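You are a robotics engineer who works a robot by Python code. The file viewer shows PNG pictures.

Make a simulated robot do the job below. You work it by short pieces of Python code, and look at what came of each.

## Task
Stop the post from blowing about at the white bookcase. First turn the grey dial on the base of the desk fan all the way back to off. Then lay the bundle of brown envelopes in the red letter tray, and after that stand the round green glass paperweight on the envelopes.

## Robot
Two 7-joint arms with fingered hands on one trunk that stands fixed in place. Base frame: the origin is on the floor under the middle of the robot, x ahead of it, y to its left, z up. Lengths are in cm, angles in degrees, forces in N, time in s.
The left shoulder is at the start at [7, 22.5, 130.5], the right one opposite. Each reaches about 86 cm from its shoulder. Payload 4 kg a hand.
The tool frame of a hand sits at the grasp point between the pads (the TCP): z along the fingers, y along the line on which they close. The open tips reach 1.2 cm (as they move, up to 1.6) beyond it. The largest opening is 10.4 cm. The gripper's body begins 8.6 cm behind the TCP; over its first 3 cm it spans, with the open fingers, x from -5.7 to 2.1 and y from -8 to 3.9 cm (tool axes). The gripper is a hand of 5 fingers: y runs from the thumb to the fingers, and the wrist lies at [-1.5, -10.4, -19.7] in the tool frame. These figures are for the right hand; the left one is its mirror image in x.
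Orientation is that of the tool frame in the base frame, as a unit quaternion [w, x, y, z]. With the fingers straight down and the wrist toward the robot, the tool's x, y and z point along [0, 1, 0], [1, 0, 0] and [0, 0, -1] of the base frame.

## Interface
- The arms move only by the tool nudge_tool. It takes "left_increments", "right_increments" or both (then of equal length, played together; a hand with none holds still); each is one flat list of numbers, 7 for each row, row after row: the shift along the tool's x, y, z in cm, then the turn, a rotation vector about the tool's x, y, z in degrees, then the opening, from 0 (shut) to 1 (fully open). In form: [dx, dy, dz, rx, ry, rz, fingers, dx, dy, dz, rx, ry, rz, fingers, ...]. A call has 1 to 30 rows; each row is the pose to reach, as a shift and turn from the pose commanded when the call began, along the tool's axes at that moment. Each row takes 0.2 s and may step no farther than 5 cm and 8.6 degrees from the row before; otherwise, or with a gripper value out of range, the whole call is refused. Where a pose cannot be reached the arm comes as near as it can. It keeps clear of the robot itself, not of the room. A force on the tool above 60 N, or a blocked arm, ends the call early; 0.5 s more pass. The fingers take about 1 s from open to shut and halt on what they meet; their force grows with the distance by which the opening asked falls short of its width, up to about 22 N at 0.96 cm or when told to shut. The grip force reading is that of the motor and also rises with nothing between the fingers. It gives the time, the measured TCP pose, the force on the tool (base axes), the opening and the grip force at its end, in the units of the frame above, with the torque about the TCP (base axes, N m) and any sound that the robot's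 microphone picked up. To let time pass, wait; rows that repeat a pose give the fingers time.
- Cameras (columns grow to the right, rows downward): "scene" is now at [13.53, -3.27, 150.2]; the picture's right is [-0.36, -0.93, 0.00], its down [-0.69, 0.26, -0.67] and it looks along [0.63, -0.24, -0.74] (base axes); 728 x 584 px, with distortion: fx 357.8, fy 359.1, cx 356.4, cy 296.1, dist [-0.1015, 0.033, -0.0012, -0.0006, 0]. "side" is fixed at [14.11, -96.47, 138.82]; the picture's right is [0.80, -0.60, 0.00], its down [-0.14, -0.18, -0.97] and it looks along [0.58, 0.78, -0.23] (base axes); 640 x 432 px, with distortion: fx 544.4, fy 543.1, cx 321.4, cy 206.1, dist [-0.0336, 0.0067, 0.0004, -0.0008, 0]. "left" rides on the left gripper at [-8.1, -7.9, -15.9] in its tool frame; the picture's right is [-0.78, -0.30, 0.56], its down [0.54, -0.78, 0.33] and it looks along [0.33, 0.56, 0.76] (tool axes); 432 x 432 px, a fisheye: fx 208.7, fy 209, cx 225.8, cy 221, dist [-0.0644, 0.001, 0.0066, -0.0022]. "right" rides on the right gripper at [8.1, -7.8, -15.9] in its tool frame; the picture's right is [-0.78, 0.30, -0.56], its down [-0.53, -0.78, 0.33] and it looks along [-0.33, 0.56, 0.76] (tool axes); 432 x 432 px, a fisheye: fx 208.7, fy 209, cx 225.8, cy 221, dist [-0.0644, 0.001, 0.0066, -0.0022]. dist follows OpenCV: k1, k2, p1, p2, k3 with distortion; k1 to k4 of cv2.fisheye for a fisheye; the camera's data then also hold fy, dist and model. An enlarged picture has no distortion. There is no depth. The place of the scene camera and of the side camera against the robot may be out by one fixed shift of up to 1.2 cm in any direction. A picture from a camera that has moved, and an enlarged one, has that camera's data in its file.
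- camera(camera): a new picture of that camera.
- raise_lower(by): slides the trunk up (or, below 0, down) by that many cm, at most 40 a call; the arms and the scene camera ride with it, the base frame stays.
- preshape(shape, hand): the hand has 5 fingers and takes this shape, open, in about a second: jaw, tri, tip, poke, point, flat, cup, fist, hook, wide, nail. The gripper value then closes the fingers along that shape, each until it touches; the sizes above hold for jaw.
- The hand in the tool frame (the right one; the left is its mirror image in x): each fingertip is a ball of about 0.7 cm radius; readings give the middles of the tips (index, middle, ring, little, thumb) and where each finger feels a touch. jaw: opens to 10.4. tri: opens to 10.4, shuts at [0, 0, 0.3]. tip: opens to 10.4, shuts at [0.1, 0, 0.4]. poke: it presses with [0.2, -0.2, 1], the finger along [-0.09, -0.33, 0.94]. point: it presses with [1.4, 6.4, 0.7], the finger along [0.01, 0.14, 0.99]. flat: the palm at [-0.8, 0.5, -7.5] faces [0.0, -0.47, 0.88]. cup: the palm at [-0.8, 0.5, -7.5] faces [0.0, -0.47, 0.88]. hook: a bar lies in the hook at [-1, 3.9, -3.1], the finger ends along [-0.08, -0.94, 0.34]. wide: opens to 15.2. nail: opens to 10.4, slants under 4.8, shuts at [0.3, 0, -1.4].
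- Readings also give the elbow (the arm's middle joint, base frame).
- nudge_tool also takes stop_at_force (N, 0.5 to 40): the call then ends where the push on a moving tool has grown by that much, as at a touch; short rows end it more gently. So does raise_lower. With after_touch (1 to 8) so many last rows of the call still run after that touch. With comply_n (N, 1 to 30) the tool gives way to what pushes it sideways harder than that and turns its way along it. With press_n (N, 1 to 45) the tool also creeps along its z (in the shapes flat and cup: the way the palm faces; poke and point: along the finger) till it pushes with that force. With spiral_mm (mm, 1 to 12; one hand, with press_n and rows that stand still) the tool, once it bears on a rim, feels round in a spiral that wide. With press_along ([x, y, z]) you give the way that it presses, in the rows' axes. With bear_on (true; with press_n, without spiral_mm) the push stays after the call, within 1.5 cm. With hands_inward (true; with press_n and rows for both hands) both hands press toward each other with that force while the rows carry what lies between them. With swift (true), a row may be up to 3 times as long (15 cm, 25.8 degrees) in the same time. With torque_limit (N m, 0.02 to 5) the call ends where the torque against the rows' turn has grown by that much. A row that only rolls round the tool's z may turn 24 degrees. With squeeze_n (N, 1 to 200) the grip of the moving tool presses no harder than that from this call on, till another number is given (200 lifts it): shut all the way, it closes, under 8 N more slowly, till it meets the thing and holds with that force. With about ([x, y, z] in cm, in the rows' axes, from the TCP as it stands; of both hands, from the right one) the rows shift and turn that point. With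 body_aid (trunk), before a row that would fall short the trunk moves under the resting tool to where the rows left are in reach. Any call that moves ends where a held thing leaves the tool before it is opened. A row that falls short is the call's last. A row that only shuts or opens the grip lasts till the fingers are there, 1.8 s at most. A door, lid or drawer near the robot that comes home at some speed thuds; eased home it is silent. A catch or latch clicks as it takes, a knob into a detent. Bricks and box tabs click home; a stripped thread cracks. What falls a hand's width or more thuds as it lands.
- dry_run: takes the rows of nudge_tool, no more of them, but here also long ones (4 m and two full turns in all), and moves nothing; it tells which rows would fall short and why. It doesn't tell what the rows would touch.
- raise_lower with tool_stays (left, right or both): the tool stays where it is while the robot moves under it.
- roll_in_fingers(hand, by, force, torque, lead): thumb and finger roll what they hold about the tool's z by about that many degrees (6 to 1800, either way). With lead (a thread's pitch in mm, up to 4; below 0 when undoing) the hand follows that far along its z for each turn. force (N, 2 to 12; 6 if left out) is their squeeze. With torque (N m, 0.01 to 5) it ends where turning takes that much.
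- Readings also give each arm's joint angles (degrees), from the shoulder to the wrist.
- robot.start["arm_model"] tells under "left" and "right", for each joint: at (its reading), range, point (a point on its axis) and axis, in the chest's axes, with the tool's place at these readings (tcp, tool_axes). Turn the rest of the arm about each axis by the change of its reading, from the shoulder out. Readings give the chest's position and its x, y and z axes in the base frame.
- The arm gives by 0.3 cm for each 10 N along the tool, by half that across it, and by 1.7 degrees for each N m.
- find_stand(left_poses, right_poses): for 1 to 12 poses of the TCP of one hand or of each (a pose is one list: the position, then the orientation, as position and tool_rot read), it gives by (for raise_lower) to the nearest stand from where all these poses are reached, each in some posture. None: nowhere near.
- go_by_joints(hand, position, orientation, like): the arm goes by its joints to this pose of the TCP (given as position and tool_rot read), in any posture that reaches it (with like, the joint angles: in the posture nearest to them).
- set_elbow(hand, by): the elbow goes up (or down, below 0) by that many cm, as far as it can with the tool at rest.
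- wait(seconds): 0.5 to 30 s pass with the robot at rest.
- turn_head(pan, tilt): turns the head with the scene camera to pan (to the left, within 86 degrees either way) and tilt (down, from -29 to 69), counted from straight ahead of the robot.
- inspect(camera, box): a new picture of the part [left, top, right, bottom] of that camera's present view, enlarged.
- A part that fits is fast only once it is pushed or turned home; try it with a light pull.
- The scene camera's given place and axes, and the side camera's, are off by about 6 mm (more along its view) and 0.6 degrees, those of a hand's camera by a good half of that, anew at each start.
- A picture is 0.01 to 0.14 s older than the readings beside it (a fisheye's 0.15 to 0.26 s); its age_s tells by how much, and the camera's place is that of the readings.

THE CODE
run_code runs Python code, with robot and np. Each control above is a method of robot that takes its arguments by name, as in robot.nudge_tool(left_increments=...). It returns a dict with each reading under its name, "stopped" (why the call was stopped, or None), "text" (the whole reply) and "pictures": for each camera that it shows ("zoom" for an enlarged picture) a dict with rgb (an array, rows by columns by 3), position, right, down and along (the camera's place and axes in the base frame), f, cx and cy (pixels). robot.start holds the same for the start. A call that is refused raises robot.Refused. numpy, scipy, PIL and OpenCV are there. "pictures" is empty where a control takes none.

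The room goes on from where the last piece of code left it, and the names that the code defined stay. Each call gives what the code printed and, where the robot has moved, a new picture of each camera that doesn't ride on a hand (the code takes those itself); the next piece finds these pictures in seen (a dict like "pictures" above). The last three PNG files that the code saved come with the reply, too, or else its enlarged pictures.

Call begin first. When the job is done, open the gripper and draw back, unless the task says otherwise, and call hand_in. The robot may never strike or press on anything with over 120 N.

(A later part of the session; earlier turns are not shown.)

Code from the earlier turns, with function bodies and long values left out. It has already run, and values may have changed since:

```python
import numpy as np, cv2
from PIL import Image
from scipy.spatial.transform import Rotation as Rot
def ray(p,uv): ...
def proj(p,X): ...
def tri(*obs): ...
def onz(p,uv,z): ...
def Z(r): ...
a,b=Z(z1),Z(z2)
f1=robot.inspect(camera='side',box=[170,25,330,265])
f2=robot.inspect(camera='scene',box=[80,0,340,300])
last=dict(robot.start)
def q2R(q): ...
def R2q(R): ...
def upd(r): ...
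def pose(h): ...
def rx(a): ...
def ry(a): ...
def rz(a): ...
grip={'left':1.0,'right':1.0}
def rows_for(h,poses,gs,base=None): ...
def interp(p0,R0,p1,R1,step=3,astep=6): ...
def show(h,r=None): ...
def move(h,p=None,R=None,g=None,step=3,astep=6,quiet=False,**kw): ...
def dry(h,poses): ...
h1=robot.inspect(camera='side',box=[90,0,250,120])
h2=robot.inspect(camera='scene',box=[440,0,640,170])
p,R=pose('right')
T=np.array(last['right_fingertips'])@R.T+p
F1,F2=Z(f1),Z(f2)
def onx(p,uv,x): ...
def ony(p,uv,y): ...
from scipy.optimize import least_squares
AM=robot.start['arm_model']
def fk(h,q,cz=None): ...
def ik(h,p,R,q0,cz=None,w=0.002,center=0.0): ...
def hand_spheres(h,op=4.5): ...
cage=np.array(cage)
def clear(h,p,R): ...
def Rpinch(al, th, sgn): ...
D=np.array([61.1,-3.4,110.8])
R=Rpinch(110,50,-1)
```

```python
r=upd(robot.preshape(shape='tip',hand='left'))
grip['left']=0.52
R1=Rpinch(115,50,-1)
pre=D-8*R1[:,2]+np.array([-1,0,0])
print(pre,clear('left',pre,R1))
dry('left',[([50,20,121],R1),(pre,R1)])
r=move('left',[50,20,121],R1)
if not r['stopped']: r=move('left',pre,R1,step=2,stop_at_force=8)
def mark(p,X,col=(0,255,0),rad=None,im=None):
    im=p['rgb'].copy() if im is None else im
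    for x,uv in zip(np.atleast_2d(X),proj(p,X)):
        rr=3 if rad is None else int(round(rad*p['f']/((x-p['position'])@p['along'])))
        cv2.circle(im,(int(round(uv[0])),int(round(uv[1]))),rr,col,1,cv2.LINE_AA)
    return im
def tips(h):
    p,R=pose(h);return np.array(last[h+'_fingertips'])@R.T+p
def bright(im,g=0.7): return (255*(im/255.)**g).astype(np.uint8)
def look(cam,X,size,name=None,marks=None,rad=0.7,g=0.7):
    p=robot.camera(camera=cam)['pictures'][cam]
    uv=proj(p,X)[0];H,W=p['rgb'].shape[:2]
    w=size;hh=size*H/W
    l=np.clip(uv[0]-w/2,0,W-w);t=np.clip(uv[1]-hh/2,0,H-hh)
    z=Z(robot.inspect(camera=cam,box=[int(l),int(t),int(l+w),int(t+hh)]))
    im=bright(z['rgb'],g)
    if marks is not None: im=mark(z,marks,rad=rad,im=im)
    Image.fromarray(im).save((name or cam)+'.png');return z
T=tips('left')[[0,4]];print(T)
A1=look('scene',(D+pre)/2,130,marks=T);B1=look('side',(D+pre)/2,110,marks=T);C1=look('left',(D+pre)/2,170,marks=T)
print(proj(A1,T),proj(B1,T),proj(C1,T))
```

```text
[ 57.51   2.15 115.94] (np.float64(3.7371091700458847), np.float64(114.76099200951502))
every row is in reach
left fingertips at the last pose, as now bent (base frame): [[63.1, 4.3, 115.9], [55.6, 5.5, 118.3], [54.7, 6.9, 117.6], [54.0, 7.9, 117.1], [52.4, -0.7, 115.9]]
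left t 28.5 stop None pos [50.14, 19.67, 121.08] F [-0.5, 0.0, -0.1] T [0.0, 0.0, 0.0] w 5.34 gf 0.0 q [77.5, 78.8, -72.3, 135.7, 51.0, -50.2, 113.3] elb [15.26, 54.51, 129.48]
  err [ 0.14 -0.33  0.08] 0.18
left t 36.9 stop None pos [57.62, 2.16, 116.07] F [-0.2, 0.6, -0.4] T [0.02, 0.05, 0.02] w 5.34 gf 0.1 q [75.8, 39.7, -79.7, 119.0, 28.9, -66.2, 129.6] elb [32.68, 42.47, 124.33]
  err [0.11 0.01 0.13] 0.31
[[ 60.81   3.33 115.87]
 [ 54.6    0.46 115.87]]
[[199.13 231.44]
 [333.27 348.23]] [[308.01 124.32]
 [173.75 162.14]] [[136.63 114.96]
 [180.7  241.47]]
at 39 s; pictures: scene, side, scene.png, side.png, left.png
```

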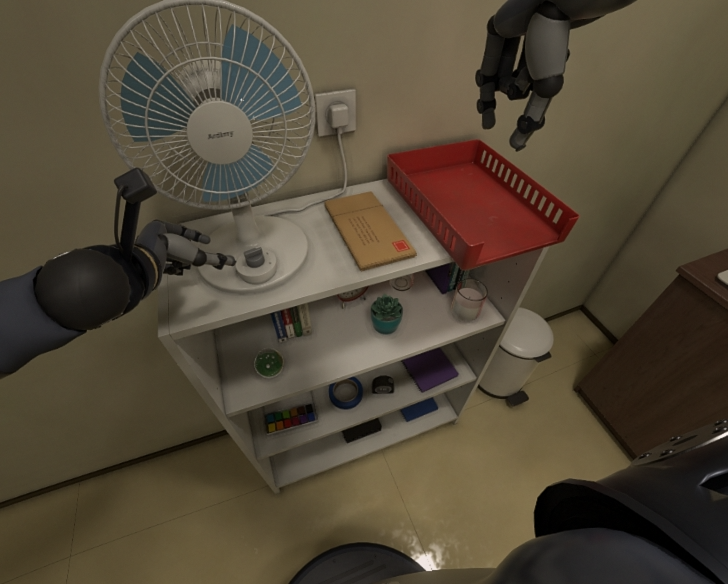

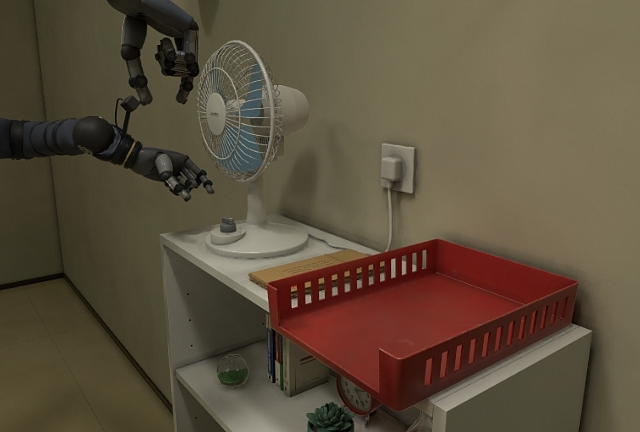

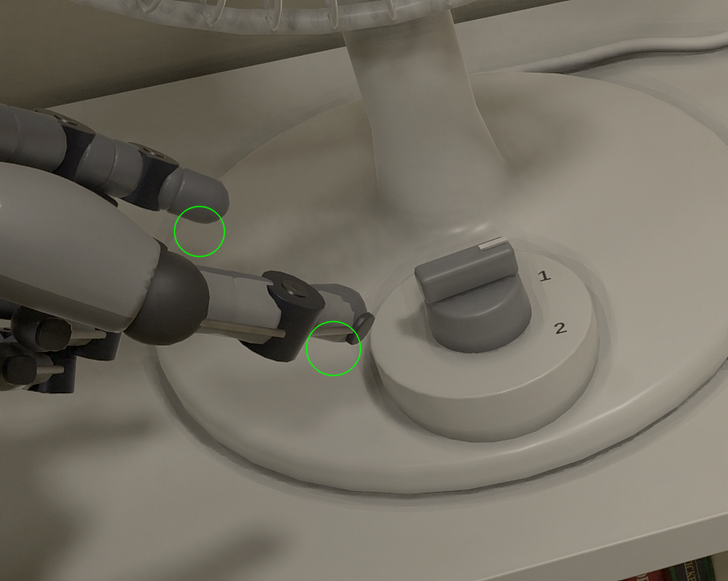

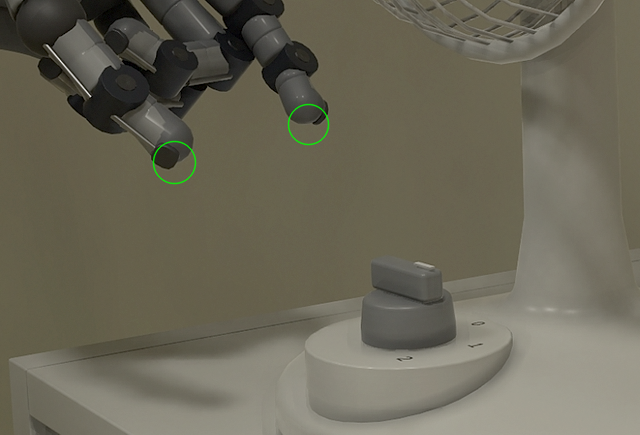

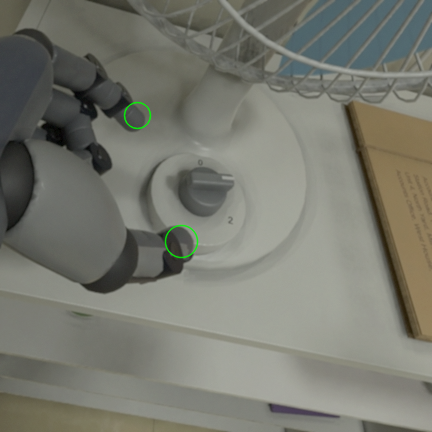

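```python
Ti,_=tri((A1,(204,198)),(B1,(303,102)));Tt,_=tri((A1,(340,313)),(B1,(170,140)))
print(Ti-T[0],Tt-T[1])
off=(Ti-T[0]+Tt-T[1])/2
da=(proj(A1,T)-np.array([[204,198],[340,313]])).mean(0);db=(proj(B1,T)-np.array([[303,102],[170,140]])).mean(0)
for n,ua,ub,uc in [('2',(560,328),(404,359),(230.5,220.5)),('mark',(493,243),(424,266),(227,177.5)),('bartop',(463,256),(406,264),(213,177)),('1',(544,275),(475,346),None)]:
    X,e_=tri((A1,np.array(ua)+da),(B1,np.array(ub)+db));print(n,X,e_)
    if uc is not None: print('   hand+side',tri((C1,uc),(B1,np.array(ub)+db)),'hand+scene',tri((C1,uc),(A1,np.array(ua)+da)))
C2=look('left',D+[0,0,0.5],70,name='c2')
```

```text
[-0.26 -0.46  1.04] [-0.15 -0.45  0.99]
2 [ 59.99  -5.18 108.69] [0.01 0.01]
   hand+side (array([ 59.92,  -5.1 , 108.62]), array([0.12, 0.12])) hand+scene (array([ 59.81,  -5.09, 108.74]), array([0.11, 0.11]))
mark [ 61.51  -3.9  111.37] [0. 0.]
   hand+side (array([ 61.47,  -3.77, 111.26]), array([0.13, 0.13])) hand+scene (array([ 61.4 ,  -3.81, 111.32]), array([0.14, 0.14]))
bartop [ 61.35  -2.94 111.27] [0.01 0.01]
   hand+side (array([ 61.29,  -2.84, 111.18]), array([0.12, 0.12])) hand+scene (array([ 61.18,  -2.85, 111.3 ]), array([0.12, 0.12]))
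1 [ 62.64  -5.2  108.69] [0. 0.]
at 42 s; pictures: c2.png
```

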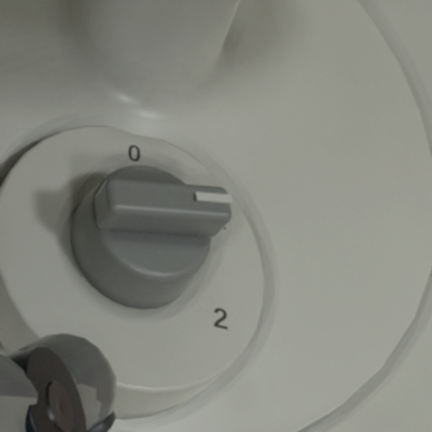

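```python
C=np.array([61.3,-2.9,109.72])
def tcp_for(C,R): return C-0.3*R[:,2]
r=move('left',tcp_for(C,R1)-3*R1[:,2]+[0,0,1],R1,g=0.48,step=1.5,stop_at_force=5)
if not r['stopped']: r=move('left',tcp_for(C,R1)+[0,0,0.5],R1,step=1,stop_at_force=3)
print(r['text'])
T=tips('left')[[0,4]];print(T,T.mean(0))
A1=look('scene',C,100);B1=look('side',C,100);C1=look('left',C,110,marks=T)
```

```text
left t 46.0 stop None pos [60.24, -0.48, 112.92] F [0.6, 0.2, -0.3] T [0.01, 0.0, 0.02] w 4.98 gf 0.1 q [73.9, 34.0, -82.2, 110.9, 24.5, -62.4, 130.0] elb [34.35, 39.28, 122.82]
  err [0.01 0.13 0.08] 0.71
left t 48.0 stop None pos [61.15, -2.54, 110.23] F [-0.2, -0.1, 0.2] T [0.01, 0.0, 0.03] w 4.98 gf 0.1 q [71.5, 29.6, -83.7, 106.4, 20.5, -62.0, 132.4] elb [35.3, 37.0, 121.37]
  err [-0.05  0.15 -0.18] 0.47
clock: 48.0
left_position: [61.15, -2.54, 110.23]
left_tool_rot: [0.356, 0.484, 0.767, -0.226]
left_wrist_force: [-0.2, -0.1, 0.2]
left_ft_torque: [0.01, 0.0, 0.03]
left_grip_width: 4.98
left_gripper_force: 0.1
left_shape: tip
left_fingertips: [[-0.08, 3.18, 0.35], [0.92, -0.38, -4.71], [2.5, -0.61, -5.51], [3.61, -0.78, -6.23], [-0.02, -3.28, 0.25]]
left_joint angles: [71.5, 29.6, -83.7, 106.4, 20.5, -62.0, 132.4]
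left_elbow: [35.3, 37.0, 121.37]
right_position: [39.95, -28.83, 136.09]
right_tool_rot: [0.001, 0.707, 0.707, 0.0]
right_wrist_force: [-0.6, -0.5, 0.5]
right_ft_torque: [-0.02, 0.0, 0.02]
right_grip_width: 3.03
right_gripper_force: 0.0
right_shape: tip
right_fingertips: [[-0.04, 2.13, 0.41], [-0.9, -0.41, -4.69], [-2.54, -0.71, -5.62], [-3.66, -0.79, -6.2], [0.0, -2.4, 0.24]]
right_joint angles: [7.2, 122.1, 29.7, 121.7, 112.0, -72.6, 44.5]
right_elbow: [6.2, -49.72, 149.13]
left joints allow a turn about the tool's z of: [360.0, -110.0]
trunk travel left (down, up): [-80.0, 14.0]
chest position: [0.16, -0.03, 130.66]
chest axes: [[1.0, 0.0, -0.0001], [0.0, 1.0, 0.0002], [0.0001, -0.0002, 1.0]]
head pan, tilt: [-21.0, 47.7]
[[ 64.16  -1.46 110.06]
 [ 58.28  -4.13 110.09]] [ 61.22  -2.8  110.07]
at 51 s; pictures: scene, side, scene.png, side.png, left.png
```

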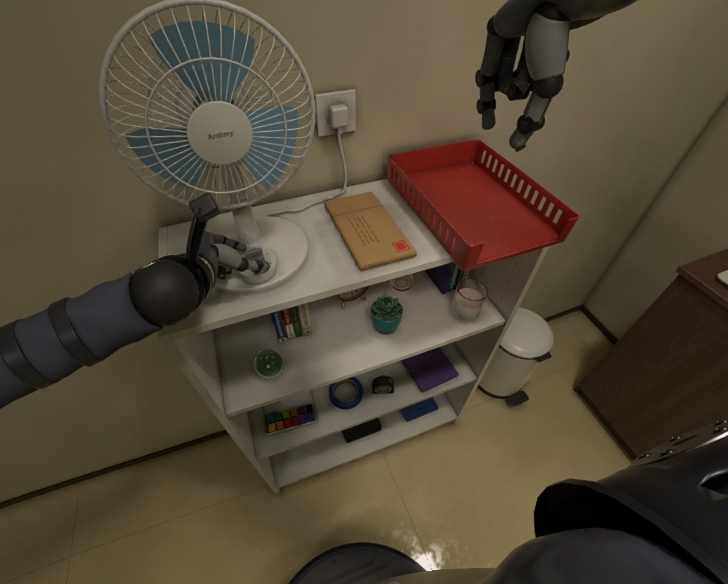

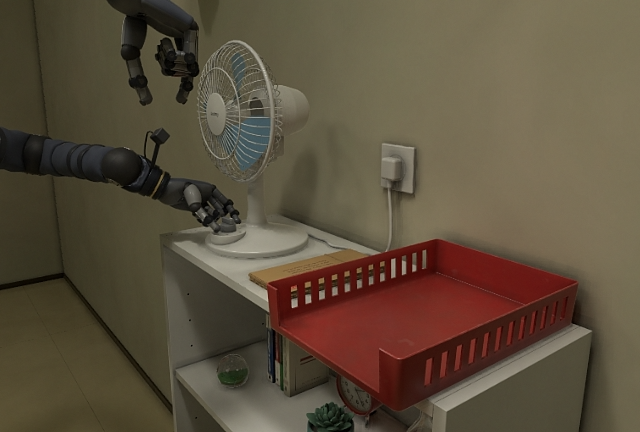

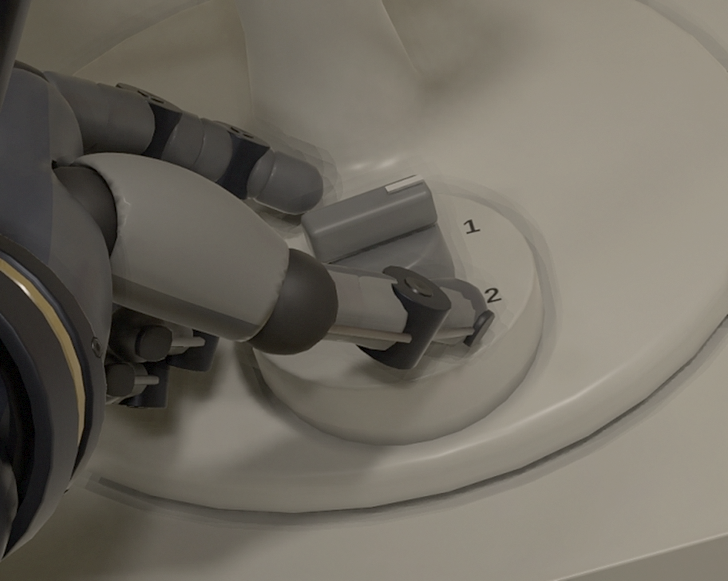

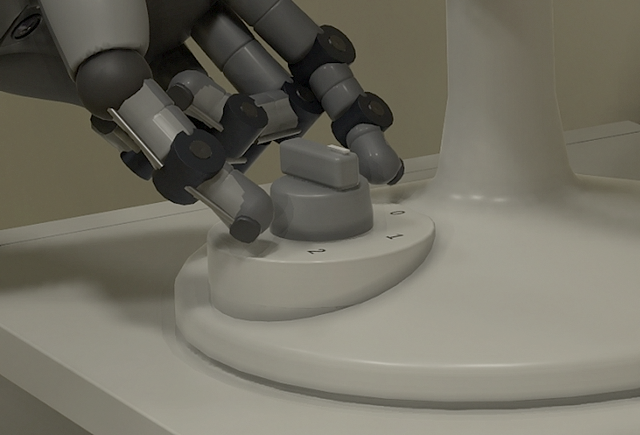

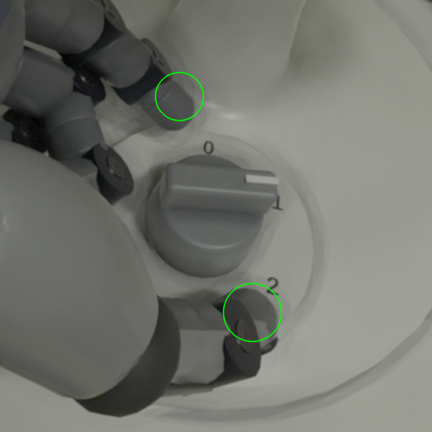

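```python
C=np.array([61.38,-2.9,109.6])
r=move('left',tcp_for(C,R1),R1,step=0.3,stop_at_force=2.5)
r=move('left',g=0.0,squeeze_n=7)
r=upd(robot.wait(seconds=0.6));print(r['text'])
T=tips('left')[[0,4]];print(T,T.mean(0))
A1=look('scene',C,100);B1=look('side',C,100);C1=look('left',C,110)
```

```text
left t 53.4 stop None pos [61.17, -2.82, 109.92] F [0.4, 0.1, 0.2] T [0.04, -0.01, 0.01] w 4.98 gf 0.1 q [71.1, 29.3, -83.9, 105.6, 20.1, -61.0, 132.0] elb [35.41, 36.75, 121.33]
  err [-0.11 -0.13  0.13] 0.14
left t 55.2 stop None pos [61.18, -2.84, 109.92] F [0.1, -0.7, 0.9] T [-0.02, 0.02, 0.02] w 2.51 gf 7.2 q [71.1, 29.3, -83.9, 105.6, 20.1, -61.0, 132.0] elb [35.41, 36.75, 121.33]
  err [ 0.01 -0.02  0.  ] 0.2
clock: 56.0
left_position: [61.17, -2.84, 109.92]
left_tool_rot: [0.356, 0.488, 0.764, -0.228]
left_wrist_force: [-0.2, -1.0, -0.2]
left_mean force: [-0.11, -0.48, 0.32]
left_ft_torque: [-0.02, 0.01, 0.0]
left_grip_width: 2.51
left_gripper_force: 7.0
left_shape: tip
left_fingertips: [[0.02, 1.93, 0.38], [0.81, -0.29, -5.85], [2.51, -0.57, -6.38], [3.76, -0.55, -7.03], [-0.01, -2.14, 0.26]]
left_touch: [[-0.05, 1.47, 0.39], -, -, -, [0.03, -1.53, 0.31]]
left_joint angles: [71.1, 29.2, -83.9, 105.6, 20.1, -61.0, 132.0]
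left_elbow: [35.41, 36.75, 121.33]
right_position: [39.95, -28.83, 136.12]
right_tool_rot: [0.001, 0.707, 0.707, 0.0]
right_wrist_force: [-0.6, -1.1, 0.7]
right_mean force: [-0.2, -0.08, 0.21]
right_ft_torque: [0.0, -0.01, 0.01]
right_grip_width: 3.03
right_gripper_force: 0.1
right_shape: tip
right_fingertips: [[-0.04, 2.13, 0.41], [-0.9, -0.41, -4.69], [-2.54, -0.71, -5.62], [-3.66, -0.79, -6.2], [0.0, -2.4, 0.24]]
right_joint angles: [7.2, 122.1, 29.7, 121.6, 112.0, -72.6, 44.5]
right_elbow: [6.41, -49.85, 149.18]
trunk travel left (down, up): [-80.0, 14.0]
chest position: [0.16, -0.03, 130.66]
chest axes: [[1.0, 0.0, -0.0001], [0.0, 1.0, 0.0003], [0.0001, -0.0003, 1.0]]
head pan, tilt: [-21.0, 47.7]
[[ 63.04  -2.28 109.66]
 [ 59.31  -3.93 109.76]] [ 61.18  -3.1  109.71]
at 58 s; pictures: scene, side, scene.png, side.png, left.png
```

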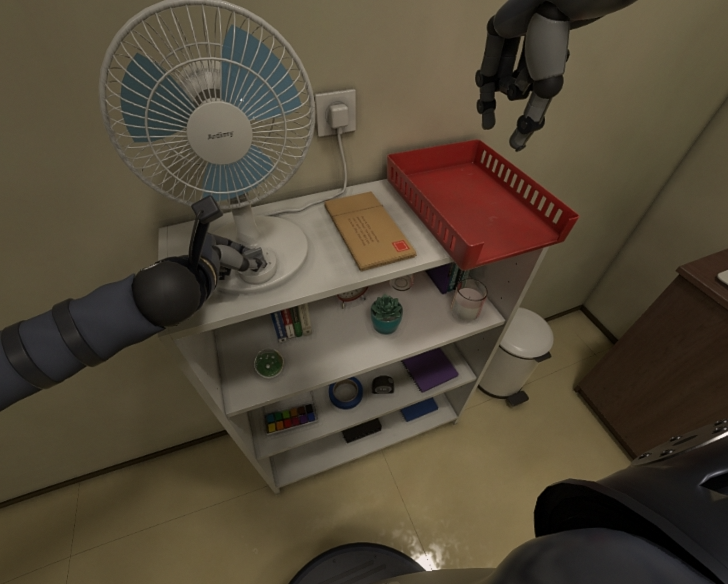

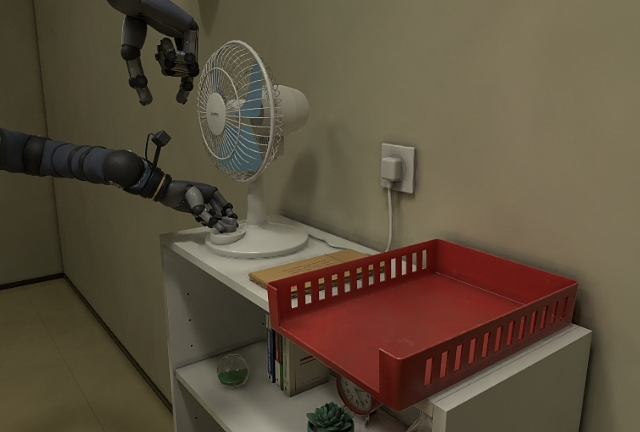

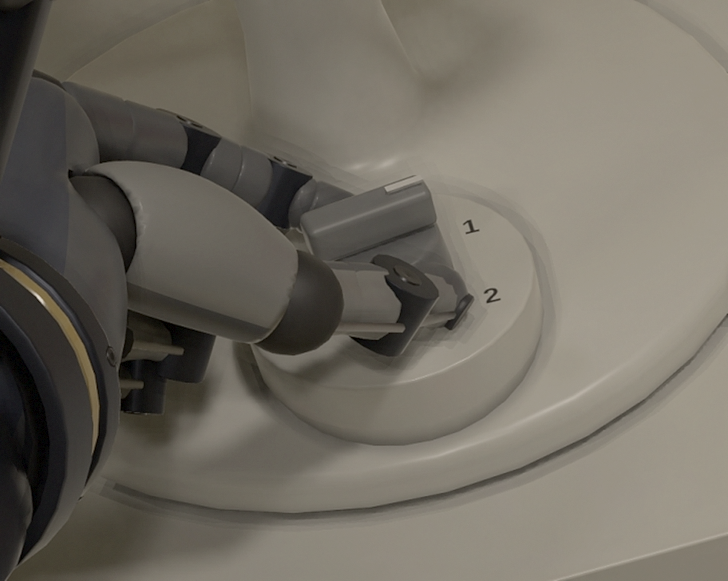

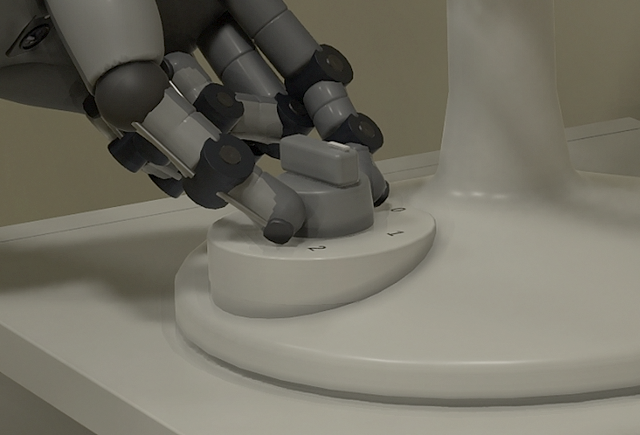

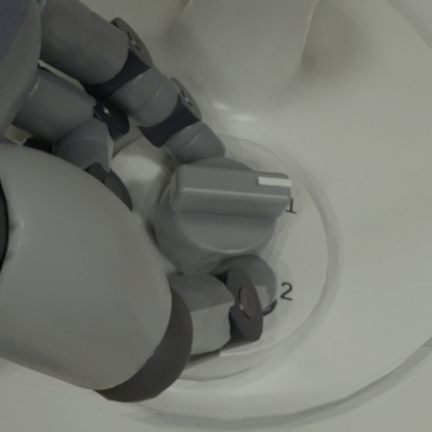

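```python
AX=np.array([61.25,-3.0,0])
def turn(deg,step=2.5,**kw):
    p0,R0=pose('left');n=int(np.ceil(abs(deg)/step))
    ps=[(AX+rz(deg*i/n)@(p0-AX),rz(deg*i/n)@R0) for i in range(1,n+1)]
    r=upd(robot.nudge_tool(left_increments=rows_for('left',ps,[grip['left']]*n),**kw))
    show('left',r);p1,R1_=pose('left')
    print('turned',Rot.from_matrix(R1_@R0.T).as_rotvec(degrees=True),'err',p1-ps[-1][0],r.get('left_touch'),[l for l in r['text'].split('\n') if 'sound' in l or 'heard' in l or 'click' in l])
    return r
r=turn(20,stop_at_force=6)
A1=look('scene',C,100);C1=look('left',C,110)
```

```text
left t 63.0 stop None pos [61.19, -2.83, 109.94] F [-1.5, 0.3, -0.6] T [0.04, 0.01, -0.01] w 2.52 gf 7.1 q [69.3, 19.5, -82.8, 104.4, 12.5, -85.9, 145.1] elb [36.75, 31.76, 119.46]
turned [ 0.06 -0.15 20.17] err [0.07 0.05 0.02] [[0.14, 1.44, 0.36], None, None, None, [0.02, -1.63, 0.28]] ['heard: click']
at 65 s; pictures: scene, side, scene.png, left.png
```

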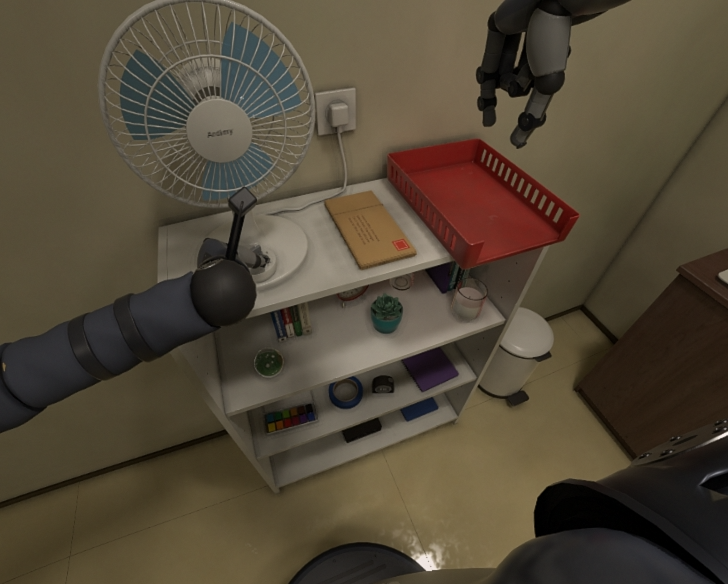

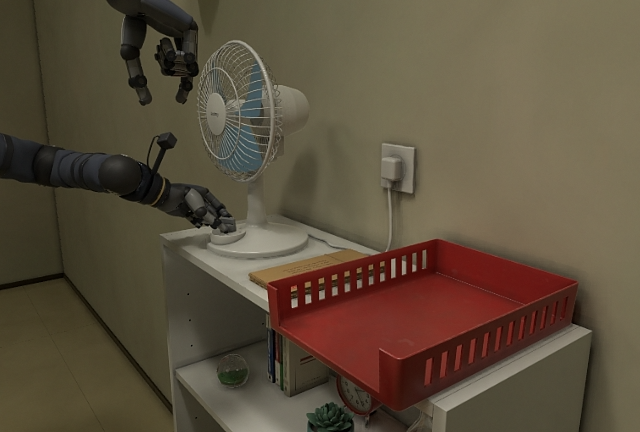

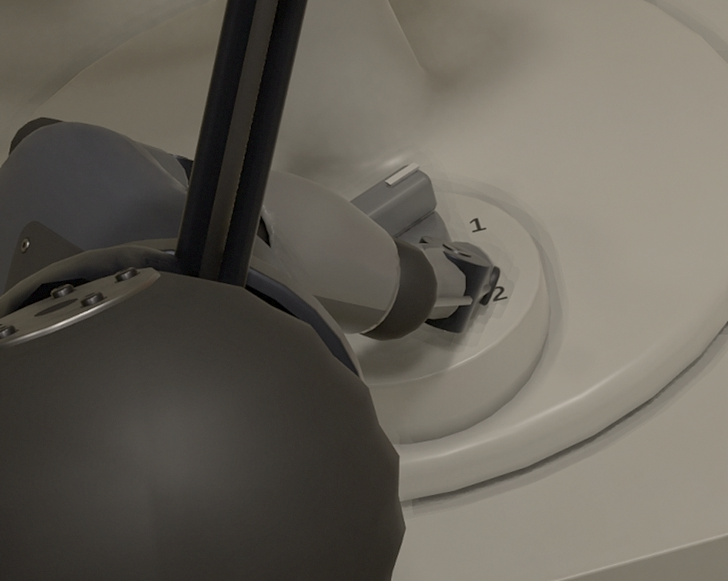

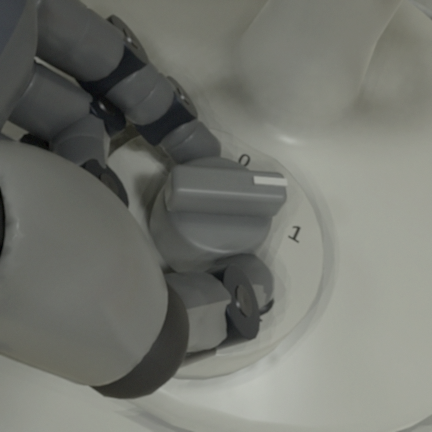

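```python
r=turn(22,stop_at_force=6)
C1=look('left',C,110,name='l1')
r=move('left',g=0.50);r=upd(robot.wait(seconds=0.5));print(last['left_grip_width'])
C2=look('left',C,110,name='l2');B1=look('side',C,100)
```

```text
left t 68.8 stop None pos [61.12, -2.95, 109.75] F [-2.2, 2.0, 0.6] T [-0.01, -0.02, 0.01] w 2.52 gf 7.3 q [67.7, 6.6, -81.5, 94.4, 8.3, -107.6, 155.5] elb [37.36, 24.25, 118.18]
turned [-0.12 -0.16 21.96] err [-0.01 -0.09 -0.19] [[0.13, 1.37, 0.4], None, None, None, [-0.1, -1.59, 0.29]] []
left t 71.2 stop None pos [61.2, -2.93, 109.68] F [0.2, -0.2, -0.5] T [0.03, 0.0, 0.0] w 5.16 gf 0.1 q [67.6, 6.6, -81.6, 94.4, 8.2, -107.4, 155.5] elb [37.4, 24.28, 118.31]
  err [ 0.08  0.02 -0.07] 0.23
5.15
at 73 s; pictures: scene, side, l1.png, l2.png, side.png
```

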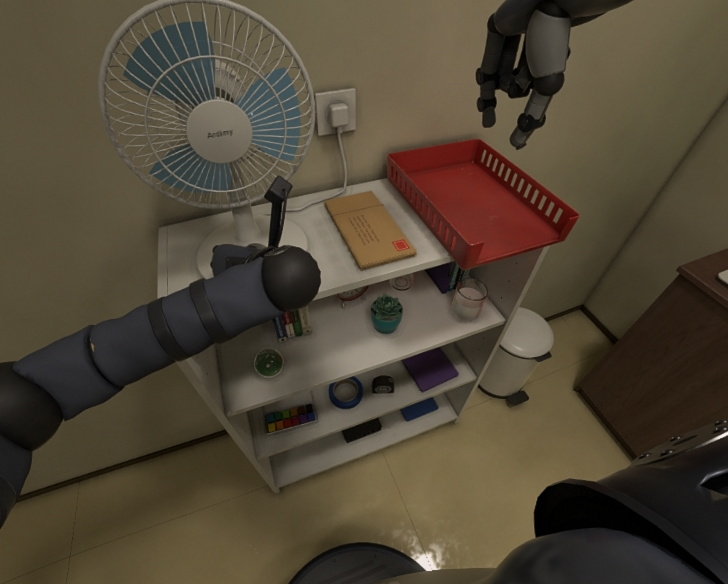

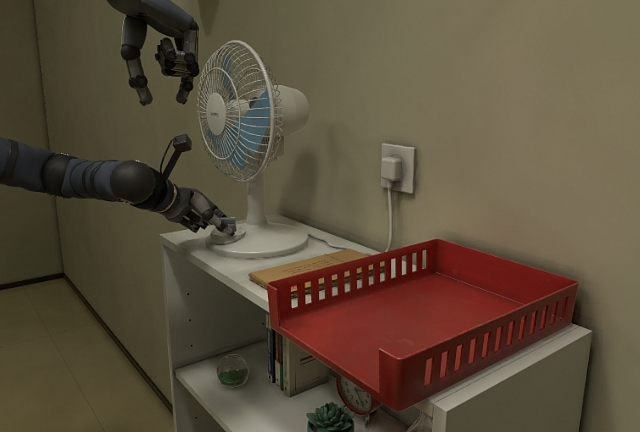

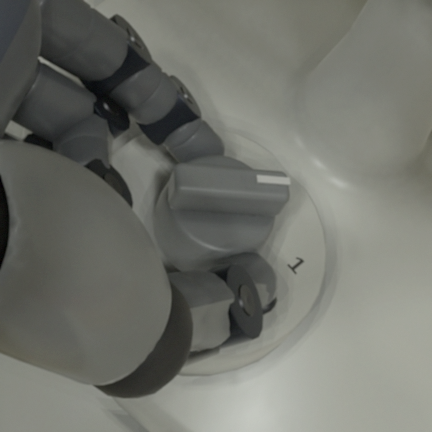

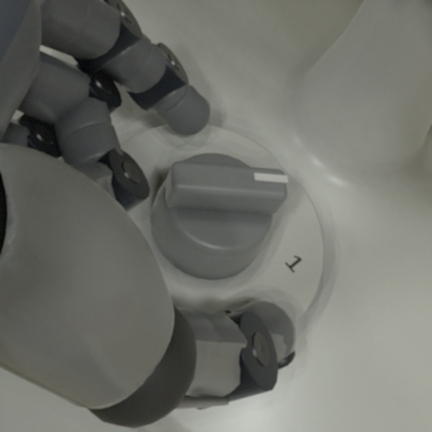

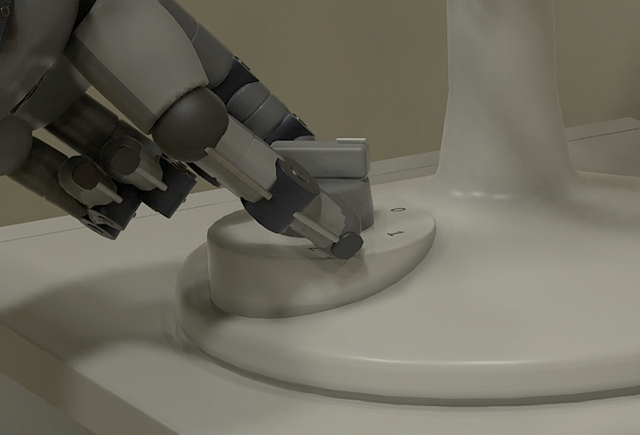

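```python
C=np.array([61.25,-3.0,109.7])
Rc=pose('left')[1]
r=move('left',tcp_for(C,Rc)+[0,0,0.4],Rc,step=0.3,quiet=True)
ps=[(tcp_for(C,Rpinch(al,50,-1))+[0,0,0.4],Rpinch(al,50,-1)) for al in np.linspace(153,112,12)]
r=upd(robot.nudge_tool(left_increments=rows_for('left',ps,[grip['left']]*len(ps)),stop_at_force=4));show('left')
R1=Rpinch(112,50,-1)
r=move('left',tcp_for(C,R1),R1,step=0.3,stop_at_force=2.5)
T=tips('left')[[0,4]];print(T,T.mean(0))
r=move('left',g=0.0,squeeze_n=7)
r=upd(robot.wait(seconds=0.5));print(r.get('left_touch'),r['left_mean force'])
C1=look('left',C,110,name='l1');B1=look('side',C,100)
```

```text
left t 78.6 stop None pos [61.32, -2.58, 110.42] F [-0.1, 0.2, -0.6] T [0.01, 0.0, 0.02] w 5.15 gf 0.1 q [71.5, 30.6, -83.0, 105.5, 22.8, -57.8, 128.6] elb [34.92, 37.35, 121.47]
left t 79.5 stop None pos [61.13, -2.66, 109.88] F [0.9, 0.1, 0.1] T [0.01, -0.05, 0.02] w 5.15 gf 0.2 q [70.8, 30.3, -83.0, 105.4, 21.9, -57.9, 128.9] elb [35.11, 37.43, 121.3]
  err [-0.03  0.13 -0.01] 0.23
[[ 64.26  -1.71 109.56]
 [ 58.04  -4.11 109.6 ]] [ 61.15  -2.91 109.58]
left t 81.4 stop None pos [61.33, -2.78, 109.9] F [1.9, 0.9, 0.4] T [-0.02, -0.02, -0.03] w 2.33 gf 7.2 q [70.8, 30.3, -83.0, 105.3, 21.9, -57.8, 128.9] elb [35.11, 37.43, 121.3]
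  err [ 0.2  -0.12  0.02] 0.0
[[0.03, 1.52, 0.45], None, None, None, [-0.07, -1.56, 0.34]] [2.12, 0.86, -0.17]
at 82 s; pictures: scene, side, l1.png, side.png
```

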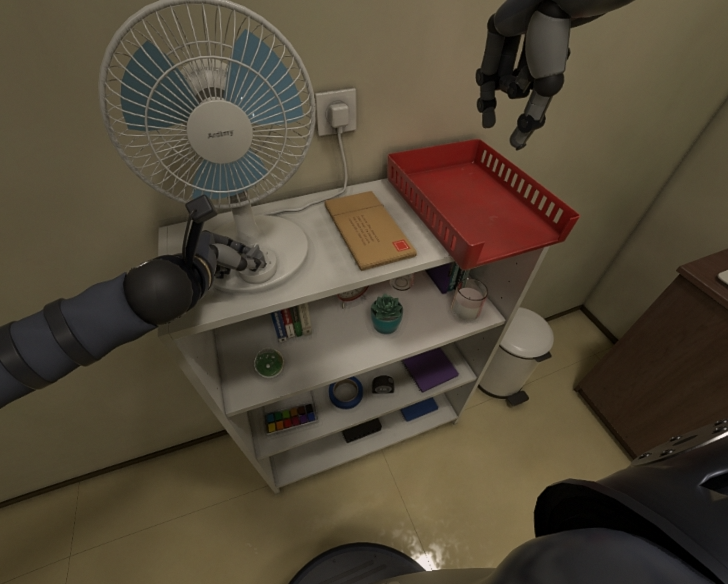

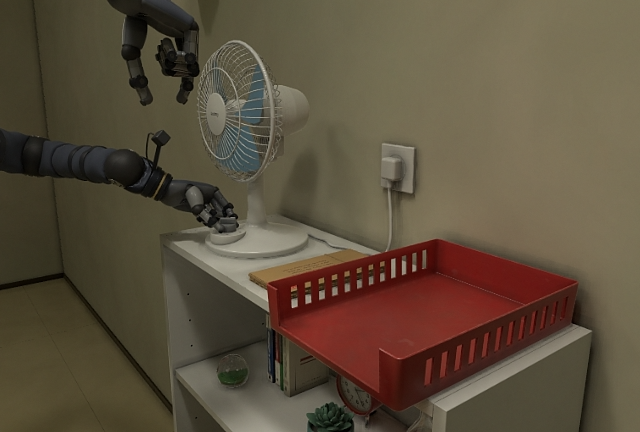

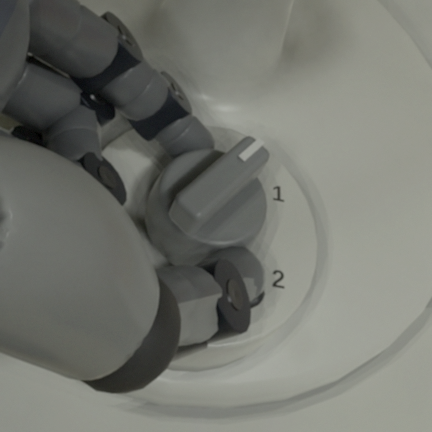

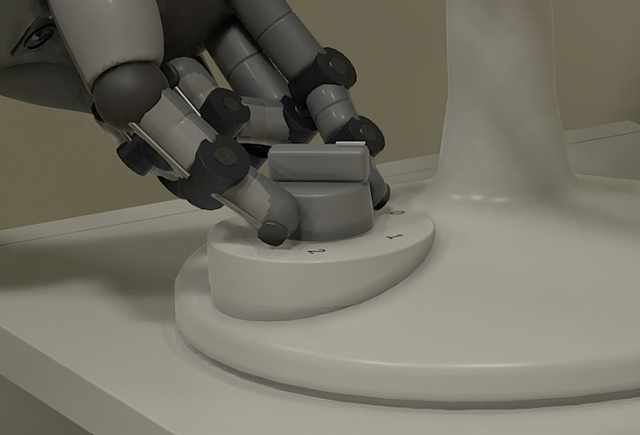

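```python
AX=np.array([61.33,-2.98,0])
r=turn(34,stop_at_force=6)
def tq(h='left',n=4):
    Ts=[];Fs=[]
    for i in range(n):
        r=upd(robot.wait(seconds=0.5));Ts.append(r[h+'_ft_torque']);Fs.append(r[h+'_mean force'])
    return np.round(np.mean(Ts,0),3).tolist(),np.mean(Fs,0)
print(tq())
C1=look('left',C,110,name='l1')
r=turn(7,step=1.2,stop_at_force=6,torque_limit=0.15);print(tq())
C2=look('left',C,110,name='l2');B1=look('side',C,100)
```

```text
left t 85.1 stop None pos [60.92, -2.79, 109.69] F [2.6, 2.8, 0.1] T [0.03, -0.04, 0.0] w 2.28 gf 7.0 q [67.8, 13.3, -82.1, 101.1, 9.5, -97.8, 150.7] elb [37.47, 27.99, 118.33]
turned [ 0.03 -0.19 33.81] err [-0.29  0.03 -0.21] [[0.01, 1.47, 0.54], None, None, None, [-0.03, -1.54, 0.29]] []
([0.038, -0.017, 0.035], array([2.29, 2.3 , 0.61]))
left t 88.8 stop None pos [60.95, -2.83, 109.72] F [2.8, 1.4, 0.2] T [0.04, -0.02, -0.11] w 2.39 gf 7.6 q [67.3, 9.1, -81.5, 97.5, 7.9, -104.3, 153.5] elb [37.58, 26.09, 118.13]
turned [-0.11 -0.23  6.83] err [ 0.06 -0.01  0.05] [[0.06, 1.51, 0.38], None, None, None, [-0.02, -1.49, 0.36]] ['heard: click']
([0.0, -0.005, -0.112], array([2.59, 1.29, 0.86]))
at 91 s; pictures: scene, side, l1.png, l2.png, side.png
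```

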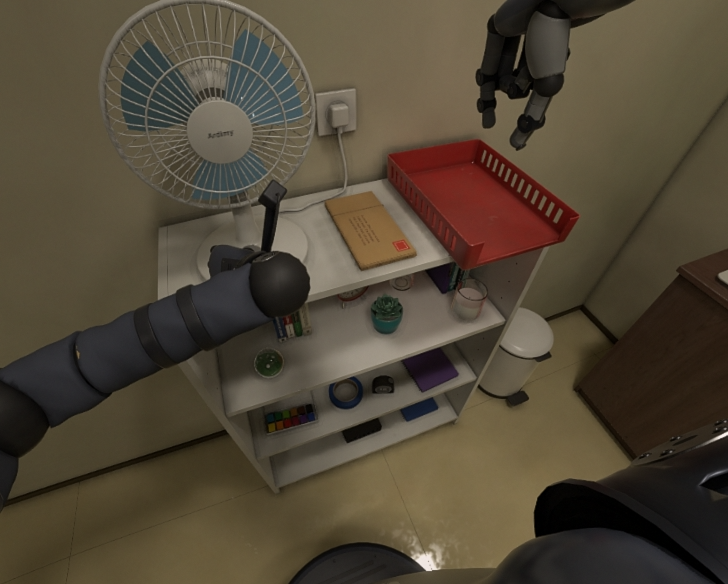

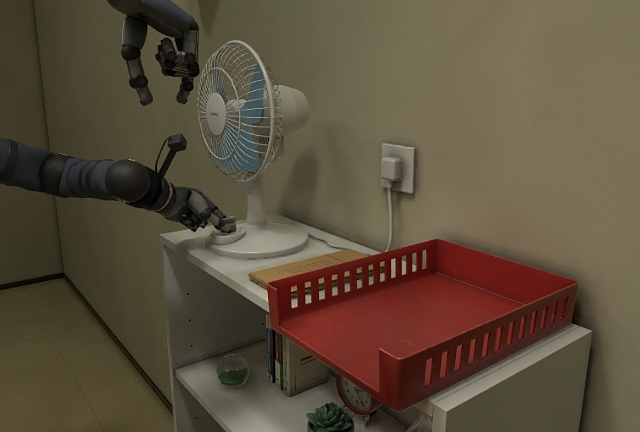

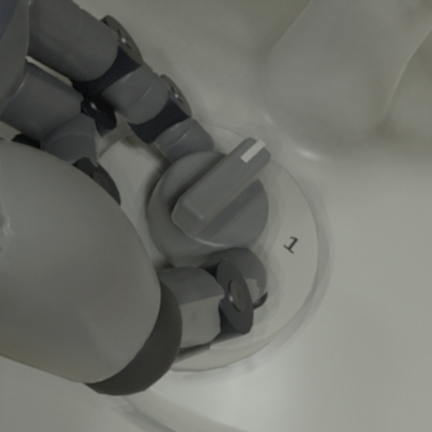

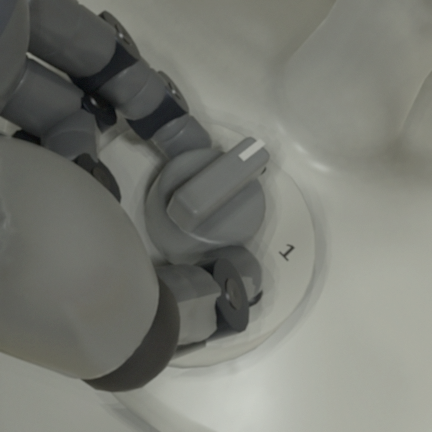

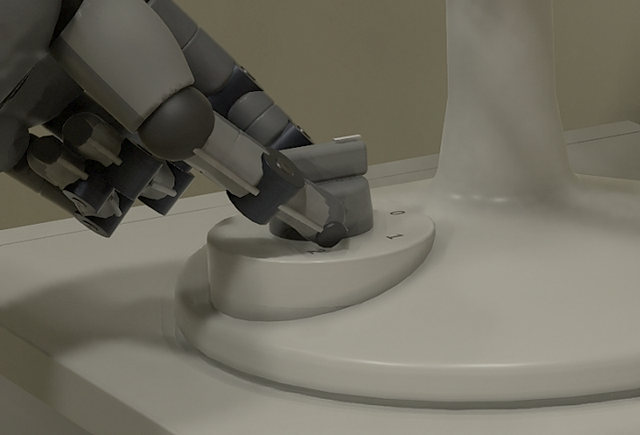

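```python
r=move('left',g=0.52);r=upd(robot.wait(seconds=0.5))
p,R=pose('left')
r=move('left',p-7*R[:,2]+[0,0,0.5],R,step=1.5,stop_at_force=5)
C1=look('left',C,90,name='l1')
r=move('left',[50,20,121],Rpinch(115,50,-1),step=3)
A1=look('scene',C,100,name='s1')
ims=[]
for i in range(3):
    ims.append(robot.camera(camera='scene')['pictures']['scene']['rgb'][0:230,90:330]);upd(robot.wait(seconds=0.7))
Image.fromarray(np.hstack(ims)).save('blades.png')
```

```text
left t 92.5 stop None pos [60.92, -3.01, 109.81] F [-0.1, -0.2, 0.4] T [0.03, -0.01, 0.04] w 5.52 gf 0.0 q [67.1, 8.8, -81.5, 97.3, 7.8, -104.7, 153.6] elb [37.57, 25.61, 118.16]
  err [-0.03 -0.17  0.09] 0.16
left t 96.4 stop None pos [56.2, -0.61, 115.07] F [-0.3, -0.4, 0.0] T [0.0, 0.02, -0.04] w 5.52 gf 0.0 q [73.3, 13.1, -81.3, 111.6, 15.5, -115.3, 156.2] elb [38.18, 28.17, 121.75]
  err [ 0.08 -0.06  0.28] 0.0
left t 98.4 stop None pos [49.75, 20.17, 120.85] F [-0.5, -0.9, 0.4] T [0.01, -0.02, 0.0] w 5.52 gf 0.1 q [72.9, 79.6, -67.9, 135.9, 51.5, -50.1, 111.7] elb [14.58, 54.8, 129.22]
  err [-0.25  0.17 -0.15] 0.31
at 100 s; pictures: scene, side, l1.png, s1.png, blades.png
```

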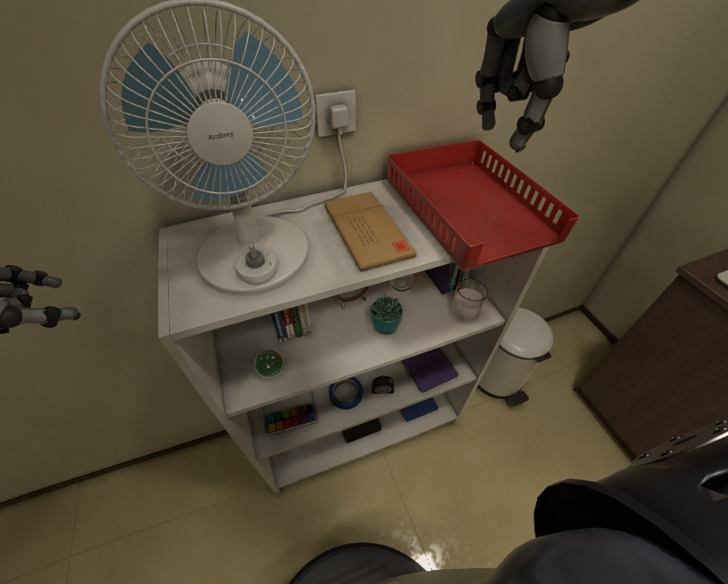

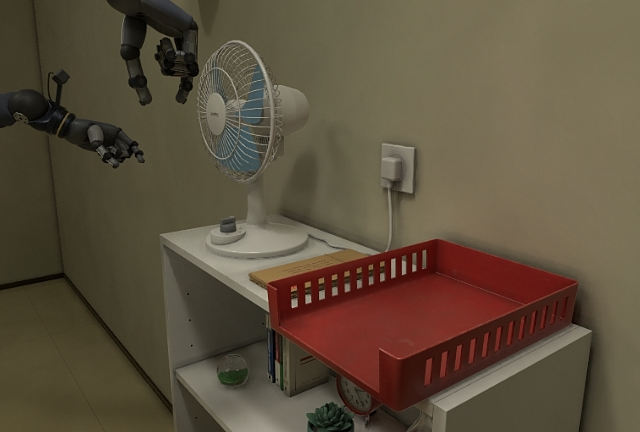

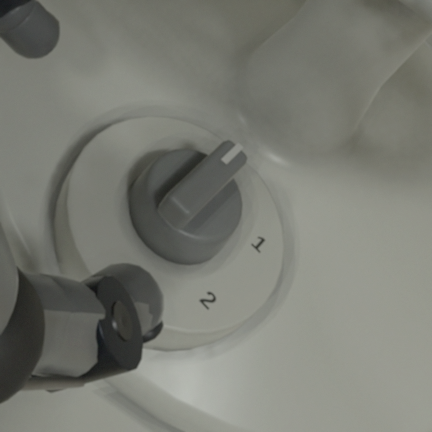

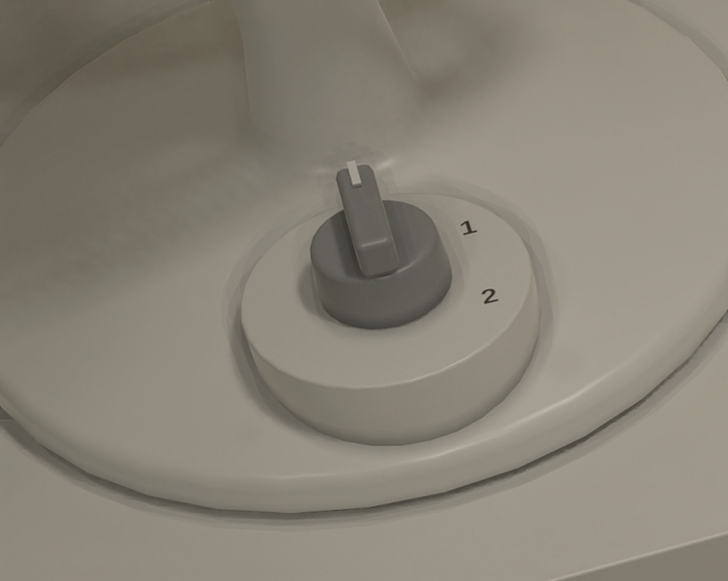

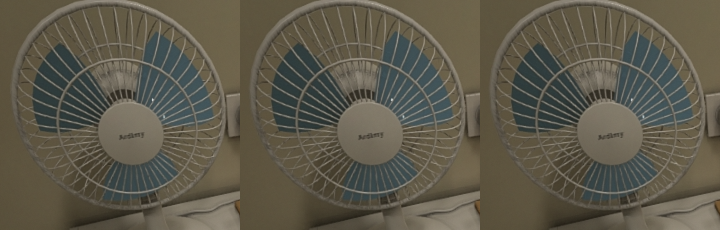

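```python
u,v=onz(A1,(351,162),112.45),onz(A1,(372,240),112.35);print('pointer angle',np.degrees(np.arctan2(*(u-v)[1::-1])))
r=move('left',[44,40,121],Rpinch(150,40,-1))
r=upd(robot.preshape(shape='wide',hand='right'));print(r['right_fingertips'],r['right_grip_width'])
for g in (0.86,0.72):
    r=move('right',g=g,quiet=True);r=upd(robot.wait(seconds=0.5));print(g,r['right_fingertips'],r['right_grip_width'])
h1=look('side',pose('right')[0]+[0,0,4],170,name='h1')
def Renv(lean,yaw=0): return rz(yaw)@ry(-lean)@np.diag([-1.,1,-1])
for lean in (0,10,15,20):
  for p_,yaw in (([67.3,-25.6,106],0),([65,-25.6,106],0),([64,-48.5,106.3],0),([64,-48.5,106.3],-10),([62,-48.5,106.3],-10),([64,-49,106.3],-20)):
    R=Renv(lean,yaw);q,e=ik('right',np.array(p_),R,np.array([80,30,30,50,80,-80,0.]),128,center=0.1)
    print(lean,yaw,p_,q.round(0),round(e,2),fk('right',q,128)[2][3].round(0))
```

```text
pointer angle -0.597032469532392
left t 102.3 stop None pos [43.87, 39.87, 120.78] F [0.1, 0.1, -0.7] T [0.02, -0.04, 0.01] w 5.52 gf 0.0 q [73.2, 104.9, -64.5, 140.8, 53.4, -65.6, 120.4] elb [0.47, 54.78, 133.17]
  err [-0.13 -0.13 -0.22] 0.42
[[0.66, 8.11, -1.34], [-1.06, 7.97, -1.09], [-2.79, 7.72, -1.21], [-4.59, 6.74, -2.83], [-0.16, -8.13, -1.41]] 14.85
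0.86 [[0.62, 7.07, -0.48], [-1.02, 7.26, -0.39], [-2.7, 7.32, -0.78], [-4.36, 7.0, -2.9], [0.03, -7.23, -0.59]] 13.16
0.72 [[0.61, 6.12, 0.15], [-1.1, 6.1, 0.32], [-2.71, 6.26, -0.19], [-4.28, 6.01, -2.07], [0.02, -6.22, 0.11]] 10.85
0 0 [67.3, -25.6, 106] [  76.   16.  -18.   25.   59. -103.  -90.] 0.01 [ 38. -31. 122.]
0 0 [65, -25.6, 106] [  68.   22.  -22.   43.   68. -105.  -81.] 0.0 [ 36. -34. 118.]
0 0 [64, -48.5, 106.3] [  85.   33.  -22.    7.   57. -103. -115.] 3.28 [ 35. -40. 127.]
0 -10 [64, -48.5, 106.3] [  84.   34.  -17.    7.   55. -100. -107.] 2.25 [ 35. -40. 127.]
0 -10 [62, -48.5, 106.3] [  84.   35.  -13.    7.   52. -103. -108.] 1.13 [ 34. -41. 127.]
0 -20 [64, -49, 106.3] [  84.   35.  -11.    7.   51.  -97. -100.] 1.33 [ 34. -41. 127.]
10 0 [67.3, -25.6, 106] [ 65.  23. -21.  49.  68. -98. -85.] 0.0 [ 36. -35. 117.]
10 0 [65, -25.6, 106] [ 61.  26. -22.  59.  72. -99. -80.] 0.0 [ 34. -37. 115.]
10 0 [64, -48.5, 106.3] [  84.   35.  -16.    7.   56. -101. -121.] 1.3 [ 35. -41. 127.]
10 -10 [64, -48.5, 106.3] [  83.   35.   -8.    9.   50.  -98. -113.] 0.13 [ 34. -41. 127.]
10 -10 [62, -48.5, 106.3] [  69.   40.  -12.   32.   64. -103. -102.] 0.0 [ 32. -43. 121.]
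10 -20 [64, -49, 106.3] [ 70.  39. -10.  31.  61. -97. -95.] 0.0 [ 32. -43. 121.]
15 0 [67.3, -25.6, 106] [ 61.  25. -20.  56.  69. -95. -84.] 0.0 [ 34. -36. 115.]
15 0 [65, -25.6, 106] [ 57.  28. -21.  65.  72. -95. -80.] 0.0 [ 33. -38. 114.]
15 0 [64, -48.5, 106.3] [  83.   35.   -9.    8.   52. -100. -124.] 0.36 [ 34. -41. 127.]
15 -10 [64, -48.5, 106.3] [  70.   39.  -11.   31.   63.  -99. -106.] 0.0 [ 32. -43. 121.]
15 -10 [62, -48.5, 106.3] [  62.   42.  -10.   42.   69. -101. -100.] 0.0 [ 30. -44. 118.]
15 -20 [64, -49, 106.3] [ 62.  41.  -9.  42.  66. -95. -92.] 0.0 [ 30. -44. 118.]
20 0 [67.3, -25.6, 106] [ 58.  27. -20.  63.  70. -92. -84.] 0.0 [ 33. -37. 114.]
20 0 [65, -25.6, 106] [ 54.  30. -20.  71.  72. -92. -81.] 0.0 [ 31. -38. 112.]
20 0 [64, -48.5, 106.3] [  72.   38.  -10.   26.   63. -101. -119.] 0.01 [ 32. -43. 122.]
20 -10 [64, -48.5, 106.3] [  62.   41.   -9.   42.   68.  -97. -104.] 0.0 [ 30. -44. 118.]
20 -10 [62, -48.5, 106.3] [  56.   44.   -8.   50.   72.  -98. -100.] 0.0 [ 28. -45. 116.]
20 -20 [64, -49, 106.3] [ 56.  43.  -7.  51.  68. -92. -92.] 0.0 [ 28. -45. 116.]
at 107 s; pictures: scene, side, h1.png
```

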